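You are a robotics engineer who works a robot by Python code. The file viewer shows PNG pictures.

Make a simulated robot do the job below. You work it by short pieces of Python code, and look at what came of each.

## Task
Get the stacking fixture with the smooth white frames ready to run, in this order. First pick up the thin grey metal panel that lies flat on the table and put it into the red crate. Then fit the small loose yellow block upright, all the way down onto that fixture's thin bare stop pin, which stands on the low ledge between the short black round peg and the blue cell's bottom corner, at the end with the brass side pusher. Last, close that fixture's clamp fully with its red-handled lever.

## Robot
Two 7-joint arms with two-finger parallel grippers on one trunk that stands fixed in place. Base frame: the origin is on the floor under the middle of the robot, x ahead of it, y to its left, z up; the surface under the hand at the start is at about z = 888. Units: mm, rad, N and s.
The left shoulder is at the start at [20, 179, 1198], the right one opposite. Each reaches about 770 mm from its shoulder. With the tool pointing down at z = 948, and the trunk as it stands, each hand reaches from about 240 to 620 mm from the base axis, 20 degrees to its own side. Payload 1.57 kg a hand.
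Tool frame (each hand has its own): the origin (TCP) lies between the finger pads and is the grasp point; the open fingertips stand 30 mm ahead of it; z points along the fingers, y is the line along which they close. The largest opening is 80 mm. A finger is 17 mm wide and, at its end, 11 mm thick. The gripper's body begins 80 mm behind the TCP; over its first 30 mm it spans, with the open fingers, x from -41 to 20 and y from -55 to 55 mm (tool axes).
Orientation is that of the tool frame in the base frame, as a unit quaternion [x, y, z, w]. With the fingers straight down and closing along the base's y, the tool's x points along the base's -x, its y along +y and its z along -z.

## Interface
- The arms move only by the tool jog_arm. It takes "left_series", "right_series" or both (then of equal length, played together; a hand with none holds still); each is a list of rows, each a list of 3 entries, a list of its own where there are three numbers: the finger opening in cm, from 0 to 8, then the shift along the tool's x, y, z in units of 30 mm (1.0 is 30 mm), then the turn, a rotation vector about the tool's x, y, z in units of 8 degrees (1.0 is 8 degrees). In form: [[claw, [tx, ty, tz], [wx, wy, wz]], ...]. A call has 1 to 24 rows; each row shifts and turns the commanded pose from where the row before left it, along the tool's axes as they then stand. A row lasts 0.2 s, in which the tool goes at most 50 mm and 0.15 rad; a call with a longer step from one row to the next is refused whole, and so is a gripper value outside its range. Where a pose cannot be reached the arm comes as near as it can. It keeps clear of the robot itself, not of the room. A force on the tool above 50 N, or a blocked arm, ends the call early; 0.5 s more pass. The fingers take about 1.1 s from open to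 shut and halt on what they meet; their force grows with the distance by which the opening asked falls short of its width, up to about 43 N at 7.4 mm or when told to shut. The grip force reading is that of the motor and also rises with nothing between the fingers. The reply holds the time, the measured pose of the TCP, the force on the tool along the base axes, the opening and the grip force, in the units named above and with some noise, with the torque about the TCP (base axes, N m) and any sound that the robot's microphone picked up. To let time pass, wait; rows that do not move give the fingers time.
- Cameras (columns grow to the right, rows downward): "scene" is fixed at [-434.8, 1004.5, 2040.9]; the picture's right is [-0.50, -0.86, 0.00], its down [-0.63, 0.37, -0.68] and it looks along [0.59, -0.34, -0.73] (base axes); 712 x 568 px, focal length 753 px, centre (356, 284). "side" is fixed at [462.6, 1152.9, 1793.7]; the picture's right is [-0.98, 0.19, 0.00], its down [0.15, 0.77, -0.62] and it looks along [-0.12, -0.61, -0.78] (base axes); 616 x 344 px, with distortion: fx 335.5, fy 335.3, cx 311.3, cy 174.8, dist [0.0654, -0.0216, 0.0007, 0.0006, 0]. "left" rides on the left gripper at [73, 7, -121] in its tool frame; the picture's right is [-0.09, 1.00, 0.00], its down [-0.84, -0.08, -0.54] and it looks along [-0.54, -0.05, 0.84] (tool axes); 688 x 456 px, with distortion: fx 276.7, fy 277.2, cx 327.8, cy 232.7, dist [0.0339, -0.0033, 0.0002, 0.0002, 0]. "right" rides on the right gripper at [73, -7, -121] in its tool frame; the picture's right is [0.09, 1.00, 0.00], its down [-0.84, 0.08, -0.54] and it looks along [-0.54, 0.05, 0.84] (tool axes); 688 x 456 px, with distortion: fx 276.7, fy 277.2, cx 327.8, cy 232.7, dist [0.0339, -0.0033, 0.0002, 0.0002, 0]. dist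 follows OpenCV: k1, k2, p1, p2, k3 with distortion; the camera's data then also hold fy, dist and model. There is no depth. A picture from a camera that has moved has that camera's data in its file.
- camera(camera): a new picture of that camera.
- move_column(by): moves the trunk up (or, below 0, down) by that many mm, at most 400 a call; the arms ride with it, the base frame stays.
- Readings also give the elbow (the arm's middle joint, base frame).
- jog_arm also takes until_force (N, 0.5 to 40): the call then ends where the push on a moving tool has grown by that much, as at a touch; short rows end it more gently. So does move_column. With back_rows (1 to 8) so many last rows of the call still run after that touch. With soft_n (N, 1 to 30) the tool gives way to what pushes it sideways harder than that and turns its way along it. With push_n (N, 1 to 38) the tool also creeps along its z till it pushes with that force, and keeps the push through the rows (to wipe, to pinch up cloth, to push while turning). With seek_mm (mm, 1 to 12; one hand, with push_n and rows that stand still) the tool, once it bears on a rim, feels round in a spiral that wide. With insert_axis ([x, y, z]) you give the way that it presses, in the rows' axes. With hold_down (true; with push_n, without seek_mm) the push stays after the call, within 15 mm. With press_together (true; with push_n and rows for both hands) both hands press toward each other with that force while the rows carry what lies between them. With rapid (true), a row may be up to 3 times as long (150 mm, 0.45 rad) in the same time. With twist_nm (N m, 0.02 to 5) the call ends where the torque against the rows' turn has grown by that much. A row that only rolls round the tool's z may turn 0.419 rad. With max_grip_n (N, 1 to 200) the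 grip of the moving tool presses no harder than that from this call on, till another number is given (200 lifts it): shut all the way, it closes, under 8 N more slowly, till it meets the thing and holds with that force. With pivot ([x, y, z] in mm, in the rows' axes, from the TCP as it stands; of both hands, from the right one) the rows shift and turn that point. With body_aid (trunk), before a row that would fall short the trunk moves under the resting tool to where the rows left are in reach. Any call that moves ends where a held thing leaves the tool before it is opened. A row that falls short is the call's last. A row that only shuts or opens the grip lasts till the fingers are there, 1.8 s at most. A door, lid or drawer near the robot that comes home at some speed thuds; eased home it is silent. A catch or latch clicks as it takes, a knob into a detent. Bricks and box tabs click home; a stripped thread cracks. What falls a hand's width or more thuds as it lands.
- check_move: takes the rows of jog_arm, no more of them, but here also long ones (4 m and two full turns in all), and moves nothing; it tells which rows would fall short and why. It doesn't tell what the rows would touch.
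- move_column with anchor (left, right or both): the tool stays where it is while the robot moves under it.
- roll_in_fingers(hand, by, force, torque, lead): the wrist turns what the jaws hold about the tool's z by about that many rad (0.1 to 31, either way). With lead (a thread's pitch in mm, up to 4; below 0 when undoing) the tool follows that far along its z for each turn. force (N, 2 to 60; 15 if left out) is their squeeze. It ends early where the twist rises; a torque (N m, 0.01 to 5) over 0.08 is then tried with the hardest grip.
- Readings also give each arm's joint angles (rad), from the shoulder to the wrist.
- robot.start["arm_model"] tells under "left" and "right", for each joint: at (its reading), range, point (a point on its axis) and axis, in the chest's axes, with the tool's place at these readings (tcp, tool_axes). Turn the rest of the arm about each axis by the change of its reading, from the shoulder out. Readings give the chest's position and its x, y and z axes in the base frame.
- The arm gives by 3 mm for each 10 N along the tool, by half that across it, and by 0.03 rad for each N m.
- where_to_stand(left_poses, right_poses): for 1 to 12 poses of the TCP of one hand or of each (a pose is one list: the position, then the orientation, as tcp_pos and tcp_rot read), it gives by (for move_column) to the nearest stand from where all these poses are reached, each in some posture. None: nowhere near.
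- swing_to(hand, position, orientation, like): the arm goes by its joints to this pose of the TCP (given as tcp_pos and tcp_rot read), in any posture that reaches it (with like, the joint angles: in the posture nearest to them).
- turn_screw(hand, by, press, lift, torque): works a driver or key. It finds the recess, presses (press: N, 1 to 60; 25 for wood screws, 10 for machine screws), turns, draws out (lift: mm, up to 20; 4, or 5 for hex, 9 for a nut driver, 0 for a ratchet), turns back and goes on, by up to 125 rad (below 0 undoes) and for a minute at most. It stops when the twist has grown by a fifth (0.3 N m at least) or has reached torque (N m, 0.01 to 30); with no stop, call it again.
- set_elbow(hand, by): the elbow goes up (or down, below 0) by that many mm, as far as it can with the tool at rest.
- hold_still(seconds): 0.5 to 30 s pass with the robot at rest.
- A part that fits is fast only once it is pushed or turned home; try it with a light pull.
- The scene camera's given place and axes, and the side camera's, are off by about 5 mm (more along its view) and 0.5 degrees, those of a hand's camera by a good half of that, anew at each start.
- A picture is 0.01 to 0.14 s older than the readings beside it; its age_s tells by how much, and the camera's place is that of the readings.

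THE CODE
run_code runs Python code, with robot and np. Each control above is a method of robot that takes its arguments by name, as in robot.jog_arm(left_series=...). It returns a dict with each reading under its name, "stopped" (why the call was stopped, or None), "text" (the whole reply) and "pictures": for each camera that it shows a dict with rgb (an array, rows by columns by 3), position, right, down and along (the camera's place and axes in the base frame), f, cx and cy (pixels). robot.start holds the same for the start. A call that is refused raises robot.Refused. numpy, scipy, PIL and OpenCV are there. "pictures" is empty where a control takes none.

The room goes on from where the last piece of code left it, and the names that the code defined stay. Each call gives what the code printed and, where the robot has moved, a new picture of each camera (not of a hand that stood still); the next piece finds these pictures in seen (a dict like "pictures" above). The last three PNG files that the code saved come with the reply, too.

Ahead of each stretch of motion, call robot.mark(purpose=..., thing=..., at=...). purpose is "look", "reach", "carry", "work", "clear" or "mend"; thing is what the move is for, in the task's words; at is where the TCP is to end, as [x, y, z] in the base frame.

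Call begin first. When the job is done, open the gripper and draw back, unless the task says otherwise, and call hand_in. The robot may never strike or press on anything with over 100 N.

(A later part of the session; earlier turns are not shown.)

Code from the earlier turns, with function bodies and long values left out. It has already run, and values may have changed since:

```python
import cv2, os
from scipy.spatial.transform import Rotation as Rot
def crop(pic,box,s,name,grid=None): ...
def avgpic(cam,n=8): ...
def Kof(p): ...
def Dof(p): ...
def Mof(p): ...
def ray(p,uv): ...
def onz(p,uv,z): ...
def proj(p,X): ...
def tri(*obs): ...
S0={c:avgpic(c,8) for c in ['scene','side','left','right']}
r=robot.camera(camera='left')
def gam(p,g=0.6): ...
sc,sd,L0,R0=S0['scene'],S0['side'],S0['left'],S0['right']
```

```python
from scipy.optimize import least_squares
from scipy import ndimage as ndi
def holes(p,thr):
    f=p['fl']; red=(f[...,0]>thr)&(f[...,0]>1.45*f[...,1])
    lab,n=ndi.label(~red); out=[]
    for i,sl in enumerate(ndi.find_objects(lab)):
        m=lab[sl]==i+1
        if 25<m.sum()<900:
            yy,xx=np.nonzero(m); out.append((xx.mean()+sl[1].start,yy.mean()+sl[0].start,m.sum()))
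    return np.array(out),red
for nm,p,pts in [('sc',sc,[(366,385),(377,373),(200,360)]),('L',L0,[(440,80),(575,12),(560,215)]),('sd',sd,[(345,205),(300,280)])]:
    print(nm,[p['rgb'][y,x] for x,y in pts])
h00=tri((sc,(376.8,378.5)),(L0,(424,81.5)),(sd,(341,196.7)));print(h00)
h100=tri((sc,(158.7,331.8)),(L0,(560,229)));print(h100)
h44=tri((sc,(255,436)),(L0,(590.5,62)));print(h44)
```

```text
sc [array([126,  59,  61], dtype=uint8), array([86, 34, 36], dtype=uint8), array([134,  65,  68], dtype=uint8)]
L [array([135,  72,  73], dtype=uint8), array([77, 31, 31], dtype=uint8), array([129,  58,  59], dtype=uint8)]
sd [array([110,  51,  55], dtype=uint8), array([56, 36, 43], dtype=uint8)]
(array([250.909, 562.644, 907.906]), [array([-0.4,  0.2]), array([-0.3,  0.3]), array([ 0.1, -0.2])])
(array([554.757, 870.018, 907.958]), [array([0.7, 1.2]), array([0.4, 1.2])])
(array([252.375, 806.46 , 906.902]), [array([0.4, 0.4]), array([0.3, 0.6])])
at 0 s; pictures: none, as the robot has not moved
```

```python
H0=h00[0];Hu=(h100[0]-H0)/10;Hv=(h44[0]-H0-4*Hu)/4
print(Hu,Hv,np.linalg.norm(Hu),np.linalg.norm(Hv))
cams0={'sc':sc,'sd':sd,'L':L0,'R':R0}
det={'sc':holes(sc,108)[0],'L':holes(L0,103)[0],'sd':holes(sd,84)[0]}
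tracks=[]
for i in range(11):
    for j in range(7):
        X=H0+i*Hu+j*Hv;t={}
        for k in det:
            uv=proj(cams0[k],X);d=np.linalg.norm(det[k][:,:2]-uv,axis=1)
            if d.min()<2.5:t[k]=det[k][d.argmin(),:2]
        if len(t)>=2:tracks.append(t)
print(len(tracks),sum(len(t)==3 for t in tracks));nh=len(tracks)
man=[{'sc':(355.4,266.6),'L':(364.2,227.8),'R':(520.6,185.8),'sd':(259,180.7)},
{'sc':(428.7,236.2),'L':(274.2,235.8),'R':(418.3,180.6),'sd':(250.7,142)},
{'sc':(295.5,275.7),'R':(554.2,211.3)},{'sc':(267.6,285.6),'R':(594.7,213)},
{'sc':(477.8,253.6),'sd':(273.3,128.4),'R':(394.8,129.3),'L':(233.5,200)},
{'R':(328.3,28),'L':(122.5,142),'sd':(302,94)},{'R':(330,4),'L':(113.3,126.5),'sd':(309,93)},
{'L':(155,266),'R':(277.3,192.5),'sd':(232.8,93.6)},
{'sc':(236.2,238),'L':(526.3,290.5),'sd':(245,215.2)},
{'sc':(219.2,225.8),'L':(527.5,310.5),'sd':(225.5,223.4)},
{'sc':(308,246.5),'L':(390.8,264.2),'R':(520.5,232.5)},
{'sc':(278.8,227.5),'L':(419.3,290)},{'sc':(277,211.2),'L':(425.7,306.3)},
{'sc':(359.6,162.5),'L':(322.5,331.2)},
{'sc':(378.9,116),'R':(387.5,325)},{'sc':(392.2,158),'R':(364.5,279),'L':(267.7,322.5)},
{'sc':(445.8,482.5),'sd':(410,188.3)}]
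tracks+=man
def adj(p,d):
    q=dict(p);q['position']=np.array(p['position'])+d[:3];M=Mof(p)@Rot.from_rotvec(d[3:]).as_matrix().T
    q['right'],q['down'],q['along']=M;return q
keys=list(cams0)
X0=np.array([tri(*[(cams0[k],t[k]) for k in t])[0] for t in tracks])
def res(v):
    out=[];X=v[24:].reshape(-1,3)
    for n,k in enumerate(keys):
        d=v[6*n:6*n+6];c=adj(cams0[k],d);s=1 if k in('sc','sd') else .55
        out+=list(d[:3]/(3.5*s))+list(d[3:]/(0.006*s))
        idx=[i for i,t in enumerate(tracks) if k in t]
        w=np.array([1.2 if i<nh else .4 for i in idx])[:,None]
        out+=list(((proj(c,X[idx])-np.array([tracks[i][k] for i in idx]))/w).ravel())
    return np.array(out)
sol=least_squares(res,np.r_[np.zeros(24),X0.ravel()],loss='soft_l1',x_scale='jac')
print(sol.x[:24].reshape(4,6)*[1,1,1,57.3,57.3,57.3])
C={k:adj(cams0[k],sol.x[6*n:6*n+6]) for n,k in enumerate(keys)}
def T(**o): return tri(*[(C[k],v) for k,v in o.items()])
for t in man:print(T(**t))
Xh=sol.x[24:].reshape(-1,3)[:nh];print(Xh[:,2].mean(),Xh[:,2].std())
print('C1',T(sc=(557,427.3),sd=(397.3,135.8)),'C2',T(sc=(568.5,420),sd=(394,130.3)))
print('green',T(sc=(528,448.5),sd=(400,152)),'lamp',T(sc=(545.5,444),sd=(397.7,145.3)),'sel',T(sc=(524.5,481),sd=(421.5,157.5)))
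print('box corner',T(sc=(546.5,523.5),sd=(436.5,161)))
print('rim',T(sc=(407,327.5),sd=(339,160.5),L=(399,97)),T(sc=(136,274),L=(589,286),sd=(218,308)),T(sc=(358,505),sd=(449,216)))
```

```text
[30.385 30.737  0.005] [-30.018  30.217  -0.256] 43.220572482387155 42.59363362065726
63 53
[[ 0.086  1.349  1.409  0.173  0.147  0.038]
 [-0.466 -0.757 -2.381  0.311 -0.016  0.161]
 [ 0.233 -0.248 -0.49  -0.004 -0.057 -0.201]
 [-0.118  0.089  0.721 -0.012 -0.029  0.162]]
(array([505.488, 463.701, 917.795]), [array([-0.1,  0.3]), array([ 0.3, -0.1]), array([-0.1, -0.2]), array([-0.3, -0.3])])
(array([518.384, 269.852, 902.089]), [array([ 0.3, -0.1]), array([0.1, 0.3]), array([-0., -0.]), array([0.1, 0.2])])
(array([562.425, 575.251, 898.745]), [array([-0.1, -0.1]), array([-0. , -0.1])])
(array([552.215, 642.791, 914.386]), [array([0., 0.]), array([0., 0.])])
(array([428.655, 202.872, 892.499]), [array([-0. , -0.2]), array([ 0. , -0.1]), array([-0.1,  0.5]), array([ 0.1, -0.5])])
(array([293.142,  66.657, 929.477]), [array([ 0.1, -0.4]), array([-0.1,  0.1]), array([-0.1,  0.1])])
(array([266.732,  66.889, 931.524]), [array([ 0.4, -0.9]), array([-0.1, -1. ]), array([-0.6, -0.1])])
(array([567.747, -11.957, 909.763]), [array([0., 0.]), array([-0.1,  0.2]), array([0.2, 0.1])])
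(array([ 540.108,  695.573, 1083.701]), [array([0.2, 0.1]), array([0.2, 0.1]), array([-0.1,  0. ])])
(array([ 586.879,  709.765, 1083.594]), [array([-0., -0.]), array([-0.1,  0.1]), array([0.1, 0. ])])
(array([612.399, 519.648, 913.124]), [array([-0.4,  0.3]), array([-0.8,  0.2]), array([ 0.6, -0. ])])
(array([637.908, 570.523, 972.805]), [array([-0., -0.]), array([-0., -0.])])
(array([ 638.221,  570.571, 1017.631]), [array([0., 0.]), array([0., 0.])])
(array([ 662.66 ,  361.81 , 1042.769]), [array([0., 0.]), array([-0.,  0.])])
(array([ 787.008,  238.29 , 1042.465]), [array([-0., -0.]), array([-0., -0.])])
(array([778.41 , 202.568, 914.829]), [array([0.1, 0. ]), array([-0.,  0.]), array([0.1, 0. ])])
(array([ 18.671, 569.823, 890.799]), [array([ 0.5, -0.6]), array([0.2, 0.3])])
899.1557925411634 0.3301969849207777
C1 (array([ -5.57 , 359.425, 924.536]), [array([ 0., -0.]), array([0., 0.])]) C2 (array([ -3.59 , 331.234, 924.192]), [array([ 0.3, -0.5]), array([0.1, 0.3])])
green (array([ -2.278, 413.827, 896.665]), [array([ 0.1, -0.2]), array([0.1, 0.1])]) lamp (array([ -8.137, 378.074, 891.632]), [array([ 0.5, -0.8]), array([0.2, 0.4])]) sel (array([-54.759, 468.167, 917.043]), [array([-0.,  0.]), array([-0., -0.])])
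box corner (array([-120.164,  467.715,  882.579]), [array([ 0.3, -0.4]), array([0.1, 0.2])])
rim (array([ 253.293,  503.55 , 1009.248]), [array([0.1, 0.2]), array([-0.7, -0.2]), array([ 0.8, -1.4])]) (array([ 623.197,  876.121, 1005.279]), [array([-0.1,  1. ]), array([0.2, 0.6]), array([-0.2, -0.4])]) (array([   7.464,  748.364, 1006.026]), [array([-0.5,  0.6]), array([-0.2, -0.4])])
at 0 s; pictures: none, as the robot has not moved
```

```python
U=np.array([0.7096,-0.7046,0]);V=np.array([0.7046,0.7096,0]);Z=np.array([0,0,1.])
def uv(X): X=np.array(X); return np.array([X@U,X@V,X@Z]).T
def W(u,v,z): return u*U+v*V+z*Z
for z in (888,890,892): print('B',uv(onz(C['sc'],(443.5,414.5),z)),'A',uv(onz(C['sc'],(477.8,253.6),z)))
print('table edge',[uv(onz(C['sc'],p,888)) for p in [(515.5,254),(487,421),(472,511),(420,499.5)]],uv(onz(C['L'],(194.5,180),888)))
for p in [(143,318),(77,433),(392.5,363),(356,500)]: print('floor',uv(onz(C['sc'],p,899)))
for p in [(136,277.5),(43,425),(403,330),(357,502),(135,272),(36,427),(410,328),(362,508)]: print('rim',uv(onz(C['sc'],p,1008)))
AM=robot.start['arm_model']
def fk(q,hand='left',cz=1198.7,all=False):
    m=AM[hand];Rm=np.eye(3);t=np.zeros(3);pts=[]
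    for i in range(7):
        a=np.array(m['axis'][i]);a=a/np.linalg.norm(a);p=np.array(m['point'][i])
        pts.append(Rm@p+t+[0,0,cz])
        Ri=Rot.from_rotvec(a*(q[i]-m['at'][i])).as_matrix()
        t=t+Rm@(p-Ri@p);Rm=Rm@Ri
    pos=Rm@np.array(m['tcp'])+t+[0,0,cz];Rt=Rm@np.array(m['tool_axes']).T
    return (pos,Rt,pts) if all else (pos,Rt)
def ik(pos,Rt,q0,hand='left',cz=1198.7,w=0.5):
    lo,hi=np.array(AM[hand]['range']).T;q0=np.clip(q0,lo+.02,hi-.02)
    def f(q):
        p,Rr=fk(q,hand,cz);return np.r_[p-pos,200*Rot.from_matrix(Rr@Rt.T).as_rotvec(),w*(q-q0)]
    s=least_squares(f,q0,bounds=(lo+.01,hi-.01),max_nfev=60)
    return s.x,np.linalg.norm(s.fun[:6]),np.minimum(s.x-lo,hi-s.x).min()
def unit(a): a=np.array(a,float); return a/np.linalg.norm(a)
def Rzy(z,y):
    z=unit(z);y=np.array(y,float);y=unit(y-z*(y@z));return np.array([np.cross(y,z),y,z]).T
def quat(Rm): return Rot.from_matrix(Rm).as_quat().tolist()
def rot(a,deg): return Rot.from_rotvec(unit(a)*np.radians(deg)).as_matrix()
def pose(p,Rm): return list(map(float,p))+quat(Rm)
tilt=np.degrees(np.arctan2(38,212)); pn=rot(U,-tilt)@Z; pv=rot(U,-tilt)@V
print(tilt,pn,pv)
qL=np.array(robot.start['left_joint angles'])
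for ob in (20,30,40):
  for ug in (-48,-10):
    Rg=Rzy(rot(pn,-ob)@pv,pn); pg=W(ug,234,928)+25*pv
    try: print(ob,ug,pg,robot.where_to_stand(left_poses=[pose(pg,Rg),pose(pg-80*Rg[:,2],Rg)])['text'])
    except Exception as e: print(e)
```

```text
B [-256.913  445.486  888.   ] A [165.352 445.992 888.   ]
B [-258.23  445.42  890.  ] A [163.303 445.925 890.   ]
B [-259.547  445.354  892.   ] A [161.254 445.858 892.   ]
table edge [array([184.695, 366.866, 888.   ]), array([-250.744,  367.932,  888.   ]), array([-427.489,  367.797,  888.   ]), array([-429.095,  453.87 ,  888.   ])] [174.804 366.972 888.   ]
floor [-192.962 1061.758  899.   ]
floor [-463.331 1058.201  899.   ]
floor [-176.09   558.199  899.   ]
floor [-461.977  554.404  899.   ]
rim [-183.253 1055.921 1008.   ]
rim [-516.569 1055.941 1008.   ]
rim [-180.944  541.893 1008.   ]
rim [-517.607  538.163 1008.   ]
rim [-170.6  1064.13 1008.  ]
rim [-522.693 1064.784 1008.   ]
rim [-173.347  530.853 1008.   ]
rim [-524.896  528.684 1008.   ]
10.162083194000758 [0.124 0.125 0.984] [ 0.694  0.698 -0.176]
20 -48 [148.154 217.329 923.589] by: 100.0
20 -10 [175.119 190.554 923.589] by: 200.0
30 -48 [148.154 217.329 923.589] by: 0.0
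30 -10 [175.119 190.554 923.589] by: 100.0
40 -48 [148.154 217.329 923.589] by: 0.0
40 -10 [175.119 190.554 923.589] by: 0.0
at 0 s; pictures: scene, side
```

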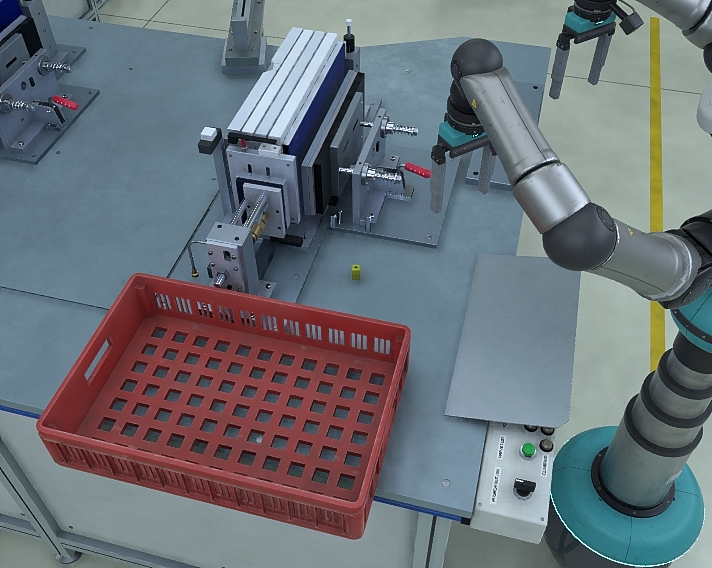

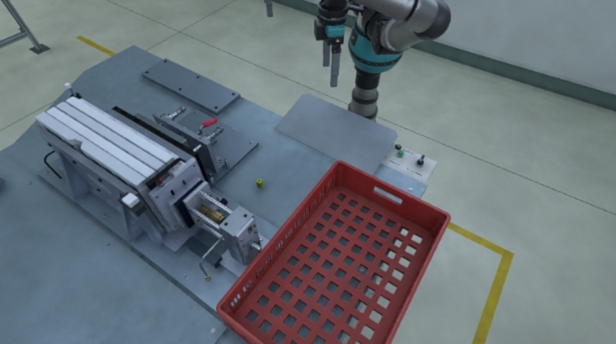

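```python
rng=np.random.default_rng(0)
def iks(pos,Rt,hand='left',cz=1198.7,n=25,show=True):
    lo,hi=np.array(AM[hand]['range']).T;out=[]
    for i in range(n):
        q,e,m=ik(pos,Rt,rng.uniform(lo,hi),hand,cz,0.1)
        if e<1.5: out.append((m,q))
    out.sort(key=lambda a:-a[0]);keep=[]
    for m,q in out:
        if all(np.abs(q-k[1]).max()>0.5 for k in keep):keep.append((m,q))
    if show:
        for m,q in keep[:6]:print('  ',round(m,2),q.round(2),fk(q,hand,cz,True)[2][3].round())
    return keep
for ob,ug,cz in [(35,-20,1198),(35,-20,1300),(35,20,1300)]:
  for sg in (1,-1):
    Rg=Rzy(rot(pn,-ob)@pv,sg*pn); pg=W(ug,234,928)+25*pv
    print(ob,ug,cz,sg);iks(pg,Rg,cz=cz,n=20)
```

```text
35 -20 1198 1
   0.09 [-1.03  0.81 -0.65  2.42 -1.79 -1.2   0.41] [-152.  378. 1069.]
   0.09 [-0.97  0.86 -0.73  2.42  1.38  1.27 -2.75] [-136.  388. 1065.]
   0.09 [-0.2   1.06 -1.6   2.42  1.53  1.77 -2.8 ] [ -14.  419. 1034.]
   0.01 [ 2.96  2.08  1.52  2.42  1.53  1.78 -2.8 ] [ -12.  419. 1034.]
   0.01 [ 0.21  1.   -2.06  2.42 -1.55 -2.    0.34] [  44.  411. 1021.]
35 -20 1198 -1
   0.09 [ 2.24  2.24  2.33  2.42 -1.74 -1.33 -2.76] [-122.  395. 1061.]
   0.09 [2.41 2.16 2.13 2.42 1.45 1.47 0.36] [ -89.  408. 1053.]
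   0.09 [-0.7   0.99 -1.04  2.42  1.45  1.49  0.36] [ -85.  410. 1052.]
   0.09 [ 0.07  1.03 -1.91  2.42 -1.57 -1.92 -2.81] [  23.  416. 1026.]
   0.09 [-0.04  1.05 -1.78  2.42  1.55  1.85  0.34] [   8.  418. 1030.]
   0.01 [-1.14  0.69 -0.51  2.42  1.29  1.05  0.45] [-182.  353. 1078.]
35 -20 1300 1
   0.42 [-0.73  0.74 -0.84  2.    1.37  1.28 -2.51] [-119.  361. 1118.]
   0.24 [-0.1   0.9  -1.64  2.    1.66  1.77 -2.54] [  -3.  389. 1097.]
   0.24 [-0.1   0.9  -1.65  2.   -1.48 -1.77  0.61] [  -2.  389. 1097.]
   0.06 [ 2.28  2.5   2.49  2.    1.27  1.13 -2.47] [-151.  339. 1124.]
   0.04 [-1.11 -0.   -0.06  2.    0.37  0.57 -1.81] [-228.  176. 1145.]
   0.04 [-1.08 -0.36  0.21  2.    2.68 -0.59  2.05] [-209.   81. 1146.]
35 -20 1300 -1
   0.48 [-0.65  0.79 -0.95  2.   -1.72 -1.37 -2.52] [-101.  370. 1114.]
   0.45 [-0.41  0.87 -1.27  2.    1.54  1.56  0.6 ] [ -54.  385. 1106.]
   0.26 [-0.13  0.9  -1.61  2.   -1.5  -1.75 -2.54] [  -8.  389. 1098.]
   0.08 [-1.08  0.22 -0.23  2.    0.79  0.71  0.99] [-218.  237. 1140.]
   0.06 [-1.08 -0.35  0.2   2.   -0.42  0.58  2.01] [-211.   86. 1146.]
   0.05 [-1.1   0.07 -0.11  2.   -2.61 -0.61 -1.94] [-226.  197. 1143.]
35 20 1300 1
   0.4 [-0.75  0.57 -0.71  2.    1.33  1.1  -2.59] [-139.  321. 1099.]
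   0.35 [-0.15  0.82 -1.49  2.    1.67  1.65 -2.63] [ -10.  372. 1082.]
   0.27 [-0.03  0.82 -1.63  2.   -1.42 -1.74  0.52] [  11.  372. 1080.]
   0.2 [ 2.76  2.36  1.94  2.   -1.58 -1.47  0.5 ] [ -55.  365. 1087.]
   0.15 [-1.    0.1  -0.23  2.    0.74  0.6  -2.21] [-210.  201. 1121.]
   0.01 [-1.03 -0.39  0.12  2.    2.71 -0.51  1.94] [-198.   72. 1137.]
35 20 1300 -1
   0.39 [-0.2   0.81 -1.42  2.    1.64  1.61  0.51] [ -20.  371. 1083.]
   0.29 [-0.87  0.43 -0.53  2.    1.2   0.92  0.62] [-170.  289. 1106.]
   0.15 [-1.    0.09 -0.23  2.   -2.41 -0.6  -2.2 ] [-210.  200. 1121.]
   0.12 [-1.03 -0.09 -0.1   2.    0.34  0.5   1.26] [-215.  151. 1128.]
   0.01 [-1.03 -0.39  0.13  2.    2.7  -0.52 -1.2 ] [-197.   71. 1137.]
   0.01 [ 2.96  2.33  1.7   2.   -1.49 -1.63 -2.63] [ -17.  372. 1083.]
at 0 s; pictures: none, as the robot has not moved
```

```python
def dirv(az,dn): az,dn=np.radians([az,dn]); return np.array([np.cos(az)*np.cos(dn),np.sin(az)*np.cos(dn),-np.sin(dn)])
print('pin base',T(sc=(304.2,238),R=(513,242.8),L=(387,274)))
print('pin top',T(sc=(303.8,231.7),R=(516.7,246.3),L=(388.5,277)))
for az,dn,p,cz in [(100,25,W(-320,740,1000),1150),(110,65,W(-305,720,945),1150),(80,55,W(-305,690,945),1150)]:
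    print(az,dn,p,'wrist dist',np.linalg.norm(p-210*dirv(az,dn)-[20,179,cz]));iks(p,Rzy(dirv(az,dn),Z),cz=cz,n=16)
for az,dn,p,cz in [(45,30,np.array([630,505,935]),1100),(60,30,np.array([497,450,920]),1100)]:
    Rr=Rzy(dirv(az,dn),np.cross(dirv(az,0),Z))
    print(az,dn,p,Rr[:,0],'wrist dist',np.linalg.norm(p-210*dirv(az,dn)-[20,179,cz]));iks(p,Rr,cz=cz,n=16)
```

```text
pin base (array([639.56 , 513.593, 914.195]), [array([ 0. , -0.2]), array([-0.1, -0.1]), array([ 0.2, -0.1])])
pin top (array([638.643, 513.412, 929.452]), [array([0.3, 1.2]), array([0.2, 0.1]), array([-0.2,  1.1])])
100 25 [ 294.332  750.576 1000.   ] wrist dist 495.7829103628458
   0.82 [ 0.95  0.42  1.07  1.19 -1.24 -0.92 -1.02] [ 237.  320. 1013.]
   0.76 [1.09 0.36 1.24 1.19 1.72 0.77 2.07] [ 258.  307. 1037.]
   0.55 [ 0.62  1.4  -0.64  1.19  0.31 -1.45  0.01] [  77.  463. 1109.]
   0.52 [ 0.35  1.13  0.05  1.19 -0.08 -1.49 -0.28] [  89.  444. 1045.]
   0.34 [ 1.92  0.49  2.23  1.19  2.16 -0.36  0.47] [ 257.  337. 1218.]
   0.19 [0.47 0.86 0.4  1.19 2.67 1.4  2.57] [ 125.  407. 1000.]
110 65 [290.884 725.815 945.   ] wrist dist 552.9155065299726
   0.55 [1.59 0.72 1.71 0.58 1.16 1.15 2.26] [ 221.  392. 1150.]
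   0.55 [ 1.36  0.73  1.25  0.58 -1.36 -1.34 -0.9 ] [ 216.  394. 1118.]
   0.46 [ 1.06  1.18 -0.48  0.58  0.55 -1.55 -0.43] [ 141.  443. 1111.]
   0.42 [ 0.99  1.05  0.04  0.58  0.09 -1.59 -0.56] [ 157.  432. 1095.]
   0.28 [1.86 0.81 2.28 0.58 0.31 1.   2.46] [ 204.  404. 1185.]
   0.03 [-1.12  2.    0.32  0.58  1.96 -1.16 -0.3 ] [ 148.  440. 1182.]
80 55 [269.746 704.527 945.   ] wrist dist 467.9989969572689
   0.8 [1.51 0.4  1.63 1.38 1.89 0.96 1.1 ] [ 277.  317. 1131.]
   0.64 [ 1.88  1.73 -1.93  1.38  0.98 -1.23 -0.39] [   5.  471. 1135.]
   0.58 [-0.4   1.26  0.68  1.38  0.72 -1.43 -0.57] [  12.  462. 1076.]
   0.39 [-0.4   2.17 -0.68  1.38  1.8  -0.48 -0.22] [  99.  430. 1279.]
   0.32 [-0.81  1.37  0.88  1.38 -2.26  1.31  2.68] [   5.  469. 1111.]
   0.27 [-0.59  2.3  -0.76  1.38 -0.95  0.31  2.73] [ 136.  409. 1288.]
45 30 [630 505 935] [0.354 0.354 0.866] wrist dist 523.751036351499
   0.92 [ 1.19  0.79 -1.01  0.95  0.31 -1.01 -2.04] [ 231.  370. 1032.]
   0.61 [ 1.63  0.82 -1.95  0.95  0.71 -0.85 -1.69] [ 238.  374. 1101.]
   0.48 [1.1  0.08 0.77 0.95 2.36 0.81 0.13] [286. 222. 986.]
   0.39 [ 1.68 -0.01  2.08  0.95  1.44  0.19 -0.3 ] [ 311.  201. 1119.]
   0.11 [ 1.47 -0.07  1.63  0.95 -1.31 -0.43  2.89] [ 311.  187. 1070.]
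   0.01 [0.95 0.42 0.03 0.95 2.85 1.02 0.56] [253. 298. 968.]
60 30 [497 450 920] [0.25  0.433 0.866] wrist dist 409.3351136940401
   0.39 [ 1.2   1.09 -1.34  1.72  0.35 -1.62 -1.46] [ 171.  424. 1049.]
   0.33 [0.54 0.21 0.19 1.72 2.54 1.46 0.61] [189. 245. 871.]
   0.11 [ 2.01 -0.25  2.46  1.72  0.98 -0.24  0.12] [ 289.  124. 1201.]
   0.01 [ 1.07  1.07 -1.16  1.72 -2.85  1.64  1.61] [ 169.  422. 1032.]
at 0 s; pictures: none, as the robot has not moved
```

```python
from scipy.spatial.transform import Slerp, RotationSpline
from scipy.interpolate import CubicSpline, PchipInterpolator
last=robot.start
def cur(hand='left'): return np.array(last[hand+'_tcp_pos'],float),Rot.from_quat(last[hand+'_tcp_rot']).as_matrix()
def rows_from(p0,R0_,seq):
    out=[];p,Rm=p0,R0_
    for p1,R1,c in seq:
        out.append([float(c),(Rm.T@(p1-p)/30).tolist(),(Rot.from_matrix(Rm.T@R1).as_rotvec()/np.radians(8)).tolist()]);p,Rm=p1,R1
    return out
def path(wps,n,ease=0.6):
    ps=np.array([w[0] for w in wps],float);Rs=Rot.from_matrix([w[1] for w in wps]);cs=[w[2] for w in wps]
    d=[max(np.linalg.norm(ps[i+1]-ps[i]),333*(Rs[i+1]*Rs[i].inv()).magnitude(),1e-3) for i in range(len(wps)-1)]
    s=np.r_[0,np.cumsum(d)];s/=s[-1]
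    t=np.arange(1,n+1)/n;t=np.clip((1-ease)*t+ease*(3*t**2-2*t**3),0,1)
    pp=PchipInterpolator(s,ps)(t);RR=(RotationSpline(s,Rs) if len(wps)>2 else Slerp(s,Rs))(t).as_matrix();cc=np.interp(t,s,cs)
    return list(zip(pp,RR,cc))
def stepmax(rows): return max(np.linalg.norm(r[1])*30 for r in rows),max(np.linalg.norm(r[2])*np.radians(8) for r in rows)
def sim(seq,q,cz,hand='left',ev=2):
    for i,(p,Rm,c) in enumerate(seq):
        q,e,m=ik(p,Rm,q,hand,cz,1.0);pts=fk(q,hand,cz,True)[2]
        if ev and (i%ev==ev-1 or i==len(seq)-1):print(i,uv(p).round(),q.round(2),'e%.1f m%.2f'%(e,m),'elb',uv(pts[3]).round(),'wr',uv(pts[5]).round())
    return q
Rg=Rzy(rot(pn,-33)@pv,pn); pg=W(-30,234,928)+22*pv; ppre=pg-105*Rg[:,2]
p0,R0_=cur()
Rmid=Slerp([0,1],Rot.from_matrix([R0_,Rg]))
seq=path([(p0,R0_,8),(np.array([130,330,1080]),Rmid(0.6).as_matrix(),5),(ppre,Rg,2.4)],24)
rows=rows_from(p0,R0_,seq);print(stepmax(rows),ppre)
sim(seq,qL,1198.7)
print(robot.check_move(left_series=rows)['text'])
```

```text
(np.float64(25.58930323592595), np.float64(0.09887727245432062)) [ 57.192 181.337 939.655]
1 [-104.  474. 1267.] [ 0.24  2.11  0.24  1.65  2.12 -1.94  0.13] e0.0 m0.07 elb [-293.  309. 1356.] wr [-103.  460. 1476.]
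3 [-114.  459. 1245.] [ 0.47  2.    0.14  1.86  2.01 -1.94  0.18] e0.0 m0.07 elb [-320.  307. 1322.] wr [-114.  425. 1452.]
5 [-124.  440. 1218.] [ 0.86  1.95 -0.16  2.12  1.93 -1.91  0.19] e0.0 m0.10 elb [-346.  293. 1287.] wr [-127.  379. 1419.]
7 [-132.  415. 1186.] [ 1.18  2.1  -0.48  2.39  1.88 -1.72  0.13] e0.0 m0.12 elb [-376.  243. 1273.] wr [-140.  327. 1376.]
9 [-137.  386. 1151.] [ 1.16  2.43 -0.63  2.5   1.93 -1.34 -0.14] e30.8 m0.01 elb [-385.  156. 1304.] wr [-165.  306. 1351.]
11 [-140.  355. 1114.] [ 1.45  2.56 -0.92  2.5   1.96 -1.29 -0.56] e78.5 m0.01 elb [-399.  109. 1244.] wr [-224.  299. 1323.]
13 [-140.  324. 1077.] [ 2.55  2.56 -1.24  2.5   1.82 -2.   -0.87] e109.7 m0.01 elb [-337.  177. 1015.] wr [-293.  268. 1265.]
15 [-135.  289. 1042.] [ 2.56  2.56 -1.22  2.5   1.91 -2.   -0.98] e148.3 m0.01 elb [-336.  177. 1014.] wr [-295.  265. 1266.]
17 [-124.  253. 1008.] [ 2.57  2.56 -1.19  2.5   2.03 -2.   -1.09] e193.2 m0.01 elb [-334.  178. 1012.] wr [-298.  259. 1268.]
19 [-110.  218.  979.] [ 2.6   2.56 -1.1   2.5   2.2  -2.   -1.17] e234.8 m0.01 elb [-332.  179. 1010.] wr [-307.  241. 1272.]
21 [-97. 189. 956.] [ 2.77  2.56 -0.15  2.5   2.85 -2.   -0.97] e249.3 m0.01 elb [-308.  179.  985.] wr [-320.   44. 1219.]
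23 [-87. 169. 940.] [ 2.83  2.56 -0.16  2.5   2.85 -2.   -1.03] e266.1 m0.01 elb [-299.  188.  979.] wr [-321.   45. 1207.]
left hand would fall short: row 9, 10, 11, 12, 13, 14, 15, 16, 17, 18, 19, 20, 21, 22, 23, 24 (row 9: joint 4 at its end (1 is at the shoulder); short by 4.0 mm and 0.017 rad; another posture of the arm reaches the last pose; with body_aid the robot looks for a place from which the rows are in reach)
at 0 s; pictures: scene, side
```

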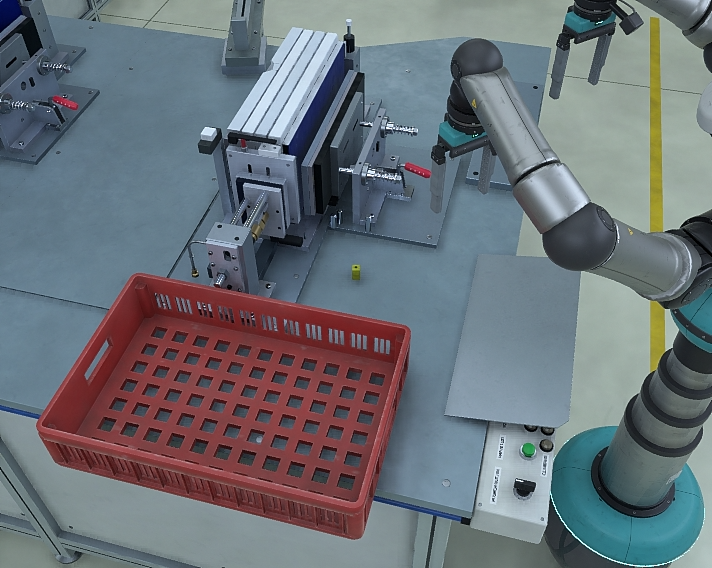

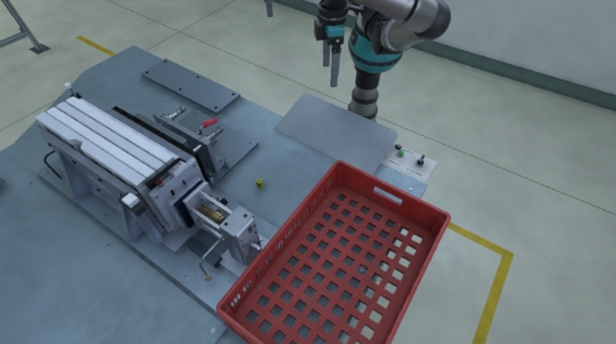

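```python
for cz in (1198.7,1260):
    qg,e,m=ik(ppre,Rg,np.array([-0.4,0.87,-1.27,2.0,-1.6,-1.56,0.6]),cz=cz);print(cz,qg,e,m)
    seq=[]
    for t in np.linspace(0,1,25)[1:]:
        q=qL+(qg-qL)*t;p,Rm,pts=fk(q,cz=cz,all=True);seq.append((p,Rm,3))
        if len(seq)%2==0:print(p.round(),uv(p).round(),Rm[:,2].round(2),pts[3].round(),pts[5].round())
    if cz<1200:
        rows=rows_from(p0,R0_,seq);print(stepmax(rows));print(robot.check_move(left_series=rows)['text'])
```

```text
1198.7 [-0.741  0.925 -1.445  2.285 -2.018 -1.804  0.359] 0.0009399892379761917 0.2031355375054693
[ 265.  489. 1203.] [-157.  534. 1203.] [-0.2   0.23 -0.95] [  43.  432. 1345.] [ 306.  441. 1404.]
[ 242.  554. 1138.] [-218.  564. 1138.] [-0.38  0.45 -0.81] [  52.  447. 1312.] [ 322.  460. 1308.]
[ 217.  602. 1085.] [-270.  580. 1085.] [-0.48  0.64 -0.6 ] [  56.  459. 1277.] [ 318.  467. 1211.]
[ 199.  631. 1041.] [-303.  588. 1041.] [-0.46  0.81 -0.37] [  55.  467. 1241.] [ 295.  460. 1118.]
[190. 637. 998.] [-314.  586.  998.] [-0.31  0.93 -0.18] [  48.  470. 1206.] [ 255.  441. 1035.]
[187. 620. 951.] [-304.  572.  951.] [-0.07  0.99 -0.07] [  36.  470. 1172.] [202. 411. 967.]
[182. 576. 904.] [-277.  538.  904.] [ 0.21  0.98 -0.07] [  19.  466. 1141.] [139. 372. 917.]
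[170. 509. 863.] [-238.  481.  863.] [ 0.47  0.87 -0.13] [  -2.  458. 1113.] [ 71. 326. 889.]
[147. 424. 839.] [-194.  405.  839.] [ 0.68  0.7  -0.2 ] [ -26.  447. 1090.] [  5. 276. 882.]
[117. 332. 843.] [-151.  319.  843.] [ 0.83  0.5  -0.25] [ -53.  432. 1071.] [-56. 227. 895.]
[ 85. 247. 878.] [-114.  236.  878.] [ 0.92  0.32 -0.23] [ -82.  415. 1058.] [-108.  180.  926.]
[ 57. 181. 940.] [-87. 169. 940.] [ 0.97  0.2  -0.15] [-111.  395. 1050.] [-146.  139.  971.]
(np.float64(57.457384410580005), np.float64(0.16843882778092592))
left hand would fall short: row 13 (row 13: joint 1 at its end (1 is at the shoulder); short by 14.0 mm and 0.07 rad; another posture of the arm reaches the last pose; with body_aid the robot looks for a place from which the rows are in reach)
1260 [-0.656  0.849 -1.409  2.066 -1.89  -1.799  0.511] 0.0005436582678696377 0.20802554782090854
[ 266.  490. 1266.] [-156.  535. 1266.] [-0.18  0.21 -0.96] [  42.  432. 1405.] [ 304.  446. 1468.]
[ 243.  556. 1200.] [-219.  566. 1200.] [-0.37  0.41 -0.84] [  50.  448. 1371.] [ 320.  470. 1375.]
[ 216.  605. 1145.] [-273.  581. 1145.] [-0.49  0.59 -0.64] [  54.  460. 1334.] [ 318.  481. 1279.]
[ 193.  637. 1099.] [-312.  588. 1099.] [-0.5   0.76 -0.41] [  53.  468. 1297.] [ 299.  478. 1186.]
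[ 180.  649. 1056.] [-330.  588. 1056.] [-0.4   0.89 -0.21] [  46.  471. 1260.] [ 264.  462. 1100.]
[ 175.  639. 1010.] [-326.  577. 1010.] [-0.19  0.98 -0.07] [  35.  469. 1224.] [ 216.  434. 1026.]
[173. 604. 963.] [-303.  550.  963.] [ 0.08  1.   -0.03] [  19.  463. 1190.] [157. 395. 969.]
[166. 544. 917.] [-266.  503.  917.] [ 0.35  0.93 -0.06] [  -2.  454. 1161.] [ 92. 348. 930.]
[150. 462. 883.] [-219.  434.  883.] [ 0.6   0.79 -0.14] [ -25.  440. 1135.] [ 25. 296. 912.]
[124. 366. 871.] [-170.  347.  871.] [ 0.78  0.59 -0.2 ] [ -51.  423. 1114.] [-40. 242. 913.]
[ 92. 268. 890.] [-124.  255.  890.] [ 0.9   0.38 -0.21] [ -79.  402. 1098.] [-98. 188. 934.]
[ 57. 181. 940.] [-87. 169. 940.] [ 0.97  0.2  -0.15] [-107.  379. 1088.] [-146.  139.  971.]
at 0 s; pictures: scene, side
```

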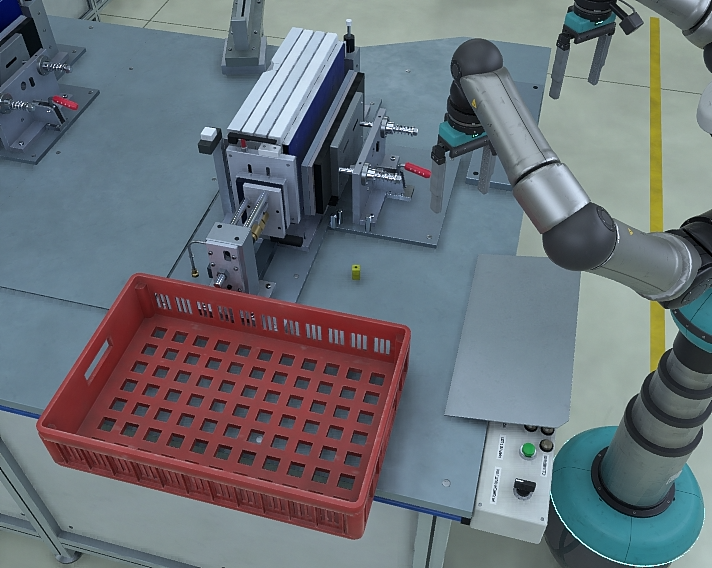

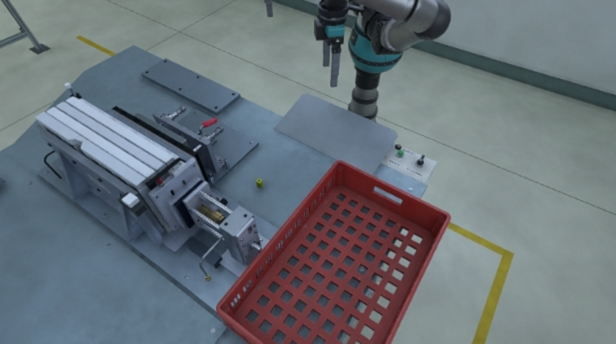

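```python
def handpts(p,Rm,c):
    g=c*5;L=[]
    for s in (-1,1):
        for x in (-8.5,8.5):
            L+=[[x,s*g,30],[x,s*(g+11),30],[x,s*(g+13),-10],[x,s*(g+18),-20],[x,s*(g+18),-50],[x,s*(g+18),-80]]
        for x in(-41,20):
            for z in(-80,-110):L.append([x,s*55,z])
        for x,z in ((92,-108),(54,-133),(106,-130)):L.append([x,7+s*23,z])
    for a in range(0,360,45):
        for z in(-140,-180,-220):L.append([45*np.cos(np.radians(a)),45*np.sin(np.radians(a)),z])
    return np.array(L)@Rm.T+p
def hmap(X,m=15):
    u,v,z=uv(X).T;h=np.zeros(len(u))
    def bx(u0,u1,v0,v1,zz):
        k=(u>u0-m)&(u<u1+m)&(v>v0-m)&(v<v1+m);h[k]=np.maximum(h[k],zz if np.isscalar(zz) else zz[k])
    bx(-430,900,367,2000,890);bx(-420,60,245,367,920);bx(-260,165,232,447,932-(v-234)*0.18);bx(-528,-168,527,1066,1010)
    bx(130,370,580,760,1048);bx(-130,450,790,1100,1160)
    return z-h
cz=1198.7
Rs=Slerp([0,1],Rot.from_matrix([R0_,Rg]))
def trial(w1,f1,w2,f2,w3,verbose=True):
    wp=[(p0,R0_,8),(np.array(w1,float),Rs(f1).as_matrix(),5),(np.array(w2,float),Rs(f2).as_matrix(),3),(np.array(w3,float),Rs(0.98).as_matrix(),2.4),(ppre,Rg,2.4)]
    seq=path(wp,24);rows=rows_from(p0,R0_,seq);print(stepmax(rows))
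    print('clear',[int(hmap(handpts(*s)).min()) for s in seq])
    print('wd',[int(np.linalg.norm(s[0]-210*s[1][:,2]-[20,179,cz])) for s in seq])
    if verbose: sim(seq,qL,cz)
    print(robot.check_move(left_series=rows)['text']);return seq,rows
seq,rows=trial([290,385,1110],0.25,[235,320,1000],0.75,[90,215,975])
```

```text
(np.float64(37.96922803925468), np.float64(0.11993820663162841))
clear [338, 315, 289, 259, 229, 201, 178, 158, 139, 121, 105, 92, 80, 70, 59, 49, 34, 19, 27, 22, 13, 0, 906, 895]
wd [435, 415, 392, 366, 339, 312, 285, 257, 229, 201, 174, 151, 135, 127, 129, 136, 147, 167, 190, 213, 232, 252, 270, 284]
1 [ -89.  484. 1243.] [ 0.18  2.09  0.23  1.68  2.1  -1.86  0.16] e0.0 m0.15 elb [-288.  318. 1352.] wr [ -88.  470. 1452.]
3 [ -80.  484. 1189.] [ 0.31  1.95  0.12  1.93  1.93 -1.76  0.23] e0.0 m0.25 elb [-307.  327. 1314.] wr [ -80.  449. 1396.]
5 [ -70.  481. 1134.] [ 0.53  1.89 -0.19  2.17  1.72 -1.61  0.28] e0.0 m0.34 elb [-322.  325. 1287.] wr [ -73.  420. 1334.]
7 [ -62.  473. 1092.] [ 0.64  1.96 -0.45  2.4   1.5  -1.38  0.35] e0.0 m0.12 elb [-332.  310. 1292.] wr [ -72.  382. 1282.]
9 [ -58.  459. 1058.] [ 0.5   2.07 -0.54  2.5   1.26 -1.12  0.42] e21.2 m0.01 elb [-325.  301. 1321.] wr [ -75.  365. 1240.]
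11 [ -58.  438. 1030.] [ 0.39  2.15 -0.69  2.5   1.   -0.82  0.42] e63.0 m0.01 elb [-315.  297. 1340.] wr [ -94.  371. 1203.]
13 [ -59.  411. 1009.] [-0.19  2.09 -1.16  2.5  -0.97 -1.16  1.58] e88.3 m0.01 elb [-275.  354. 1317.] wr [-195.  308. 1063.]
15 [-61. 372. 995.] [-1.14  1.6  -0.44  2.5  -1.27 -1.69  0.99] e68.7 m0.01 elb [-313.  353. 1174.] wr [-179.  208.  989.]
17 [-74. 302. 988.] [-1.14  1.22 -0.67  2.5  -1.71 -1.61  0.67] e43.9 m0.01 elb [-369.  264. 1130.] wr [-192.  121.  984.]
19 [-86. 236. 980.] [-1.14  1.08 -0.92  2.5  -1.96 -1.62  0.49] e12.3 m0.01 elb [-382.  219. 1117.] wr [-199.   56. 1003.]
21 [-88. 194. 963.] [-1.12  0.96 -1.02  2.42 -2.06 -1.6   0.44] e0.0 m0.03 elb [-385.  185. 1104.] wr [-201.   20.  996.]
23 [-87. 169. 940.] [-1.09  0.85 -1.05  2.28 -2.1  -1.59  0.47] e0.0 m0.07 elb [-382.  158. 1088.] wr [-201.   -4.  971.]
left hand would fall short: row 10, 11, 12, 13, 14, 15, 16, 17, 18, 19, 20, 21, 22, 23, 24 (row 10: joint 4 at its end (1 is at the shoulder); short by 18.0 mm and 0.105 rad; another posture of the arm reaches the last pose; with body_aid the robot looks for a place from which the rows are in reach)
at 0 s; pictures: scene, side
```

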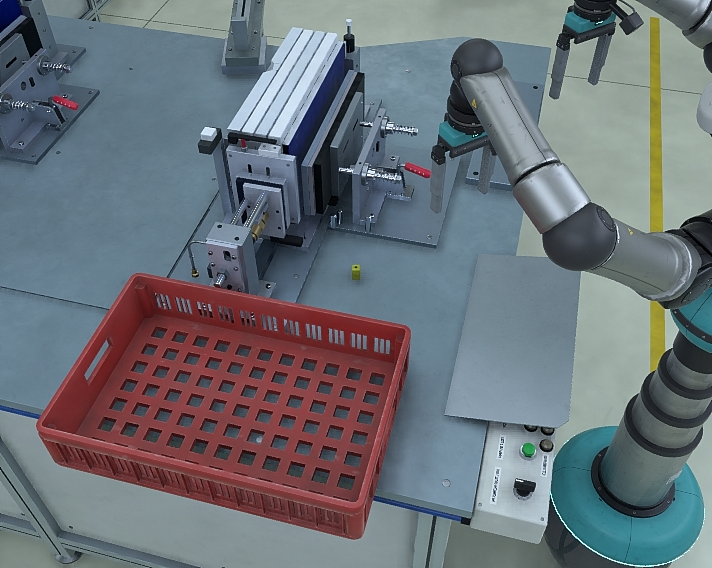

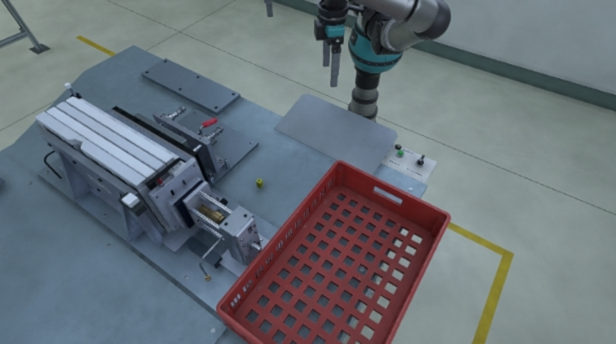

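```python
lo,hi=np.array(AM['left']['range']).T
def fkv(Q,hand='left',cz=1198.7):
    m=AM[hand];n=len(Q);Rm=np.tile(np.eye(3),(n,1,1));t=np.zeros((n,3));pts=[]
    for i in range(7):
        a=unit(m['axis'][i]);p=np.array(m['point'][i]);pts.append(Rm@p+t+[0,0,cz])
        Ri=Rot.from_rotvec(np.outer(Q[:,i]-m['at'][i],a)).as_matrix()
        t=t+np.einsum('nij,nj->ni',Rm,p-Ri@p);Rm=Rm@Ri
    return Rm@np.array(m['tcp'])+t+[0,0,cz],Rm@np.array(m['tool_axes']).T,pts
def sstep(x): x=np.clip(x,0,1);return x*x*(3-2*x)
def hsm(X):
    u,v,z=uv(X).T
    h=860+85*sstep((v-165)/50)+75*sstep((v-440)/70)+150*sstep((v-700)/70)*sstep((u+220)/60)
    return z-h
def optpath(q0,pe,Re,qe0,cz,N=9,mg=25):
    HP=handpts(np.zeros(3),np.eye(3),3)[::2]
    def f(x):
        Q=np.vstack([q0,x.reshape(-1,7)]);Qf=CubicSpline(np.arange(N+1),Q)(np.linspace(0,N,3*N+1))
        p,Rm,pts=fkv(Qf,cz=cz);X=np.einsum('nij,kj->nki',Rm,HP)+p[:,None]
        cl=hsm(X.reshape(-1,3)).reshape(len(p),-1).min(1)
        dR=(Rot.from_matrix(Rm[1:])*Rot.from_matrix(Rm[:-1]).inv()).as_rotvec()
        return np.r_[np.diff(p,axis=0).ravel(),250*dR.ravel(),120*np.diff(Qf,axis=0).ravel(),20*(p[-1]-pe),5000*Rot.from_matrix(Rm[-1]@Re.T).as_rotvec(),
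          5*np.minimum(cl-mg,0),1500*np.minimum(np.minimum(Qf-lo,hi-Qf)[2:]-0.22,0).ravel()]
    x0=np.linspace(q0,qe0,N+1)[1:]
    s=least_squares(f,x0.ravel(),max_nfev=80);Q=np.vstack([q0,s.x.reshape(-1,7)]);print('cost',s.cost)
    return CubicSpline(np.linspace(0,1,N+1),Q)
PP={}
for cz_ in (1198.7,1290):
    qg,e,m=ik(ppre,Rg,np.array([-0.4,0.87,-1.27,2.0,-1.6,-1.56,0.6]),cz=cz_)
    sp=optpath(qL,ppre,Rg,qg,cz_);PP[cz_]=sp
    Q=sp(np.linspace(0,1,25)[1:]);p,Rm,pts=fkv(Q,cz=cz_)
    for i in range(1,24,2):print(p[i].round(),Rm[i][:,2].round(2),Q[i].round(2),pts[3][i].round(),int(hmap(handpts(p[i],Rm[i],3)).min()))
    if cz_<1200:
        rows=rows_from(p0,R0_,[(a,b,3) for a,b in zip(p,Rm)]);print(stepmax(rows));print(robot.check_move(left_series=rows)['text'])
```

```text
cost 44467.96749408473
[ 306.  427. 1238.] [ 0.16  0.27 -0.95] [ 0.19  2.14  0.18  1.78  1.91 -1.7   0.16] [  17.  422. 1362.] 311
[ 337.  445. 1196.] [ 0.33  0.48 -0.81] [ 0.24  2.12  0.01  2.04  1.55 -1.45  0.29] [  11.  428. 1353.] 265
[ 365.  463. 1159.] [ 0.5   0.6  -0.62] [ 0.23  2.13 -0.21  2.22  1.1  -1.22  0.48] [  13.  429. 1350.] 229
[ 383.  484. 1129.] [ 0.66  0.62 -0.43] [ 0.16  2.16 -0.46  2.29  0.54 -1.04  0.75] [  21.  429. 1351.] 161
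[ 383.  493. 1106.] [ 0.81  0.53 -0.25] [ 0.09  2.18 -0.71  2.29 -0.1  -0.98  1.09] [  28.  429. 1351.] 84
[ 352.  488. 1095.] [ 0.93  0.35 -0.12] [ 0.03  2.23 -0.99  2.29 -0.73 -1.09  1.41] [  31.  423. 1360.] 67
[ 298.  455. 1077.] [ 0.99  0.12 -0.06] [-0.07  2.23 -1.26  2.3  -1.24 -1.35  1.56] [  39.  425. 1356.] 126
[ 223.  406. 1049.] [ 1.   -0.09 -0.04] [-0.21  2.13 -1.48  2.29 -1.62 -1.65  1.46] [  49.  441. 1325.] 80
[ 132.  344. 1028.] [ 0.95 -0.3  -0.13] [-0.34  2.01 -1.71  2.29 -2.02 -1.77  1.24] [  49.  454. 1294.] 59
[  66.  277. 1007.] [ 0.92 -0.37 -0.13] [-0.52  1.75 -1.76  2.3  -2.23 -1.79  0.93] [  27.  471. 1222.] 25
[ 41. 217. 977.] [ 0.98 -0.16 -0.1 ] [-0.71  1.33 -1.61  2.3  -2.2  -1.79  0.61] [ -44.  455. 1126.] 927
[ 56. 180. 941.] [ 0.97  0.2  -0.15] [-0.77  0.92 -1.42  2.28 -2.03 -1.79  0.36] [-116.  393. 1053.] 896
(np.float64(56.814724936358765), np.float64(0.18751129903200892))
every row is in reach
cost 31089.447477882662
[ 299.  426. 1320.] [ 0.11  0.2  -0.97] [ 0.17  2.07  0.23  1.75  1.93 -1.78  0.17] [  23.  432. 1438.] 394
[ 319.  441. 1270.] [ 0.21  0.37 -0.9 ] [ 0.2   1.9   0.18  1.97  1.58 -1.72  0.26] [  28.  453. 1393.] 341
[ 338.  452. 1224.] [ 0.31  0.52 -0.79] [ 0.2   1.72  0.09  2.15  1.19 -1.74  0.33] [  39.  467. 1340.] 294
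[ 356.  457. 1179.] [ 0.4   0.65 -0.65] [ 0.16  1.55 -0.05  2.26  0.75 -1.75  0.37] [  49.  470. 1286.] 248
[ 369.  457. 1135.] [ 0.48  0.74 -0.47] [ 0.1   1.38 -0.22  2.29  0.28 -1.74  0.39] [  53.  464. 1233.] 206
[ 367.  442. 1101.] [ 0.55  0.79 -0.27] [ 0.    1.25 -0.39  2.29 -0.21 -1.74  0.41] [  46.  452. 1187.] 176
[ 342.  409. 1076.] [ 0.63  0.77 -0.07] [-0.13  1.14 -0.55  2.29 -0.67 -1.75  0.45] [  27.  438. 1154.] 125
[ 297.  366. 1055.] [0.72 0.69 0.07] [-0.28  1.07 -0.7   2.29 -1.08 -1.77  0.49] [  -3.  426. 1135.] 67
[ 244.  321. 1042.] [0.8  0.58 0.14] [-0.45  1.02 -0.82  2.29 -1.43 -1.78  0.51] [ -36.  417. 1129.] 39
[ 182.  273. 1036.] [0.88 0.45 0.13] [-0.61  0.98 -0.96  2.3  -1.71 -1.79  0.49] [ -70.  409. 1133.] 32
[ 119.  227. 1017.] [0.94 0.33 0.03] [-0.73  0.92 -1.12  2.23 -1.9  -1.77  0.5 ] [-102.  396. 1135.] 50
[ 56. 180. 941.] [ 0.97  0.2  -0.15] [-0.76  0.77 -1.23  1.95 -1.91 -1.69  0.62] [-130.  363. 1119.] 896
at 0 s; pictures: scene, side
```

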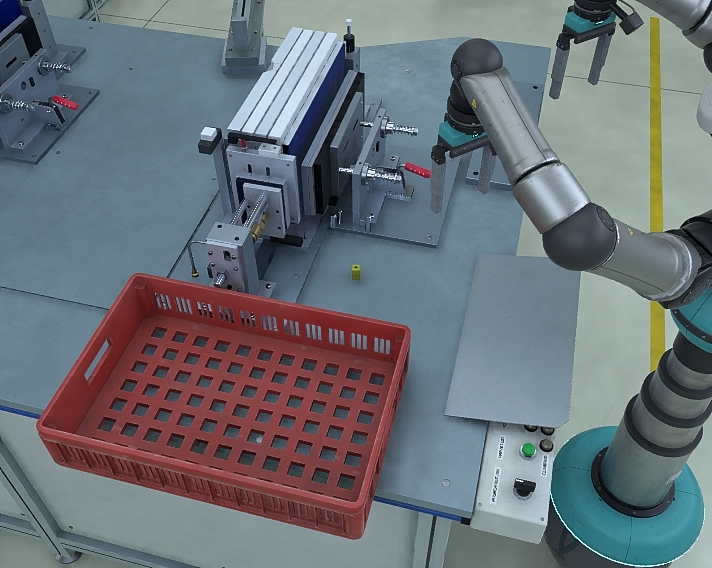

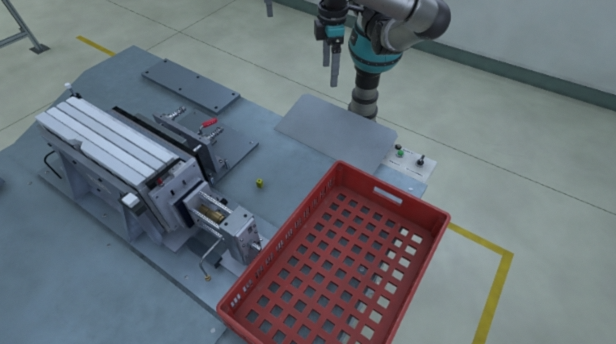

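```python
print('crate centre',uv(Xh).min(0),uv(Xh).max(0))
# camera mount in tool frame
pL,RL=p0,R0_
camP=RL.T@(L0['position']-pL);camM=Mof(L0)@RL;print(camP,camM)
def vcam(p,Rm):
    q=dict(L0);q['position']=p+Rm@camP;q['right'],q['down'],q['along']=camM@Rm.T;return q
sp=PP[1198.7];tt=np.linspace(0,1,25);p,Rm,pts=fkv(sp(tt))
for i in range(6,16):print(i,p[i].round(),proj(vcam(p[i],Rm[i]),[[639,513,925],[645,220,985],[505,463,910]]).round().tolist())
Fp=np.array([U,pv,pn]).T;Op=W(-48,234,928)
gR=Fp.T@Rg;gP=Fp.T@(pg-Op)
def panelpose(O,F): return O+F@gP,F@gR
def cratef(th): return rot(V,-th)@np.array([V,-U,Z]).T
print(cratef(35))
Oc=W(-505,773,900)-215*cratef(35)[:,1]
pc,Rc=panelpose(Oc,cratef(35))
seq=[(a,b,3) for a,b in zip(p[2::2],Rm[2::2])]+[(pg,Rg,0),(pg+15*Z,rot(U,8)@Rg,0),(np.array([150,320,1020.]),rot(Z,8)@rot(U,20)@Rg,0),(np.array([200,560,1120.]),rot(Z,55)@rot(U,15)@Rg,0),(pc+150*Z-20*V,rot(V,10)@Rc,0),(pc,Rc,0),(W(-300,780,940),rot(V,-27)@Rc,8)]
print(robot.check_move(left_series=rows_from(p0,R0_,seq))['text'])
for s in seq[12:]:print(s[0].round(),np.linalg.norm(s[0]-210*s[1][:,2]-[20,179,1198]))
```

```text
crate centre [-477.365  578.786  898.301] [-218.281 1017.144  900.639]
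[  75.     6.  -121.7] [[-0.091  0.996 -0.002]
 [-0.836 -0.077 -0.543]
 [-0.541 -0.048  0.84 ]]
6 [ 365.  463. 1159.] [[269.0, 208.0], [150.0, 376.0], [201.0, 174.0]]
7 [ 376.  474. 1143.] [[255.0, 205.0], [153.0, 394.0], [176.0, 180.0]]
8 [ 383.  484. 1129.] [[245.0, 203.0], [168.0, 406.0], [159.0, 191.0]]
9 [ 386.  490. 1116.] [[239.0, 199.0], [191.0, 406.0], [150.0, 202.0]]
10 [ 383.  493. 1106.] [[236.0, 192.0], [217.0, 393.0], [150.0, 210.0]]
11 [ 372.  493. 1099.] [[236.0, 181.0], [243.0, 370.0], [159.0, 212.0]]
12 [ 352.  488. 1095.] [[237.0, 163.0], [264.0, 338.0], [172.0, 203.0]]
13 [ 327.  475. 1089.] [[240.0, 135.0], [280.0, 299.0], [186.0, 179.0]]
14 [ 298.  455. 1077.] [[243.0, 96.0], [292.0, 259.0], [199.0, 143.0]]
15 [ 264.  432. 1063.] [[246.0, 50.0], [299.0, 219.0], [209.0, 99.0]]
[[ 0.705 -0.581 -0.407]
 [ 0.71   0.577  0.404]
 [ 0.    -0.574  0.819]]
left hand would fall short: row 16, 17, 18, 19 (row 16: joint 1, 4, 6 at its end (1 is at the shoulder); short by 256.0 mm and 0.785 rad; another posture of the arm reaches the last pose; with body_aid the robot looks for a place from which the rows are in reach)
[159. 203. 924.] 251.92731846253
[159. 203. 939.] 261.63417392284856
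[ 150.  320. 1020.] 229.29039141429087
[ 200.  560. 1120.] 231.6901822025183
[ 297.  792. 1161.] 522.3124673819198
[ 311.  806. 1011.] 549.9504530507984
[337. 765. 940.] 544.7248175940896
at 0 s; pictures: scene, side
```

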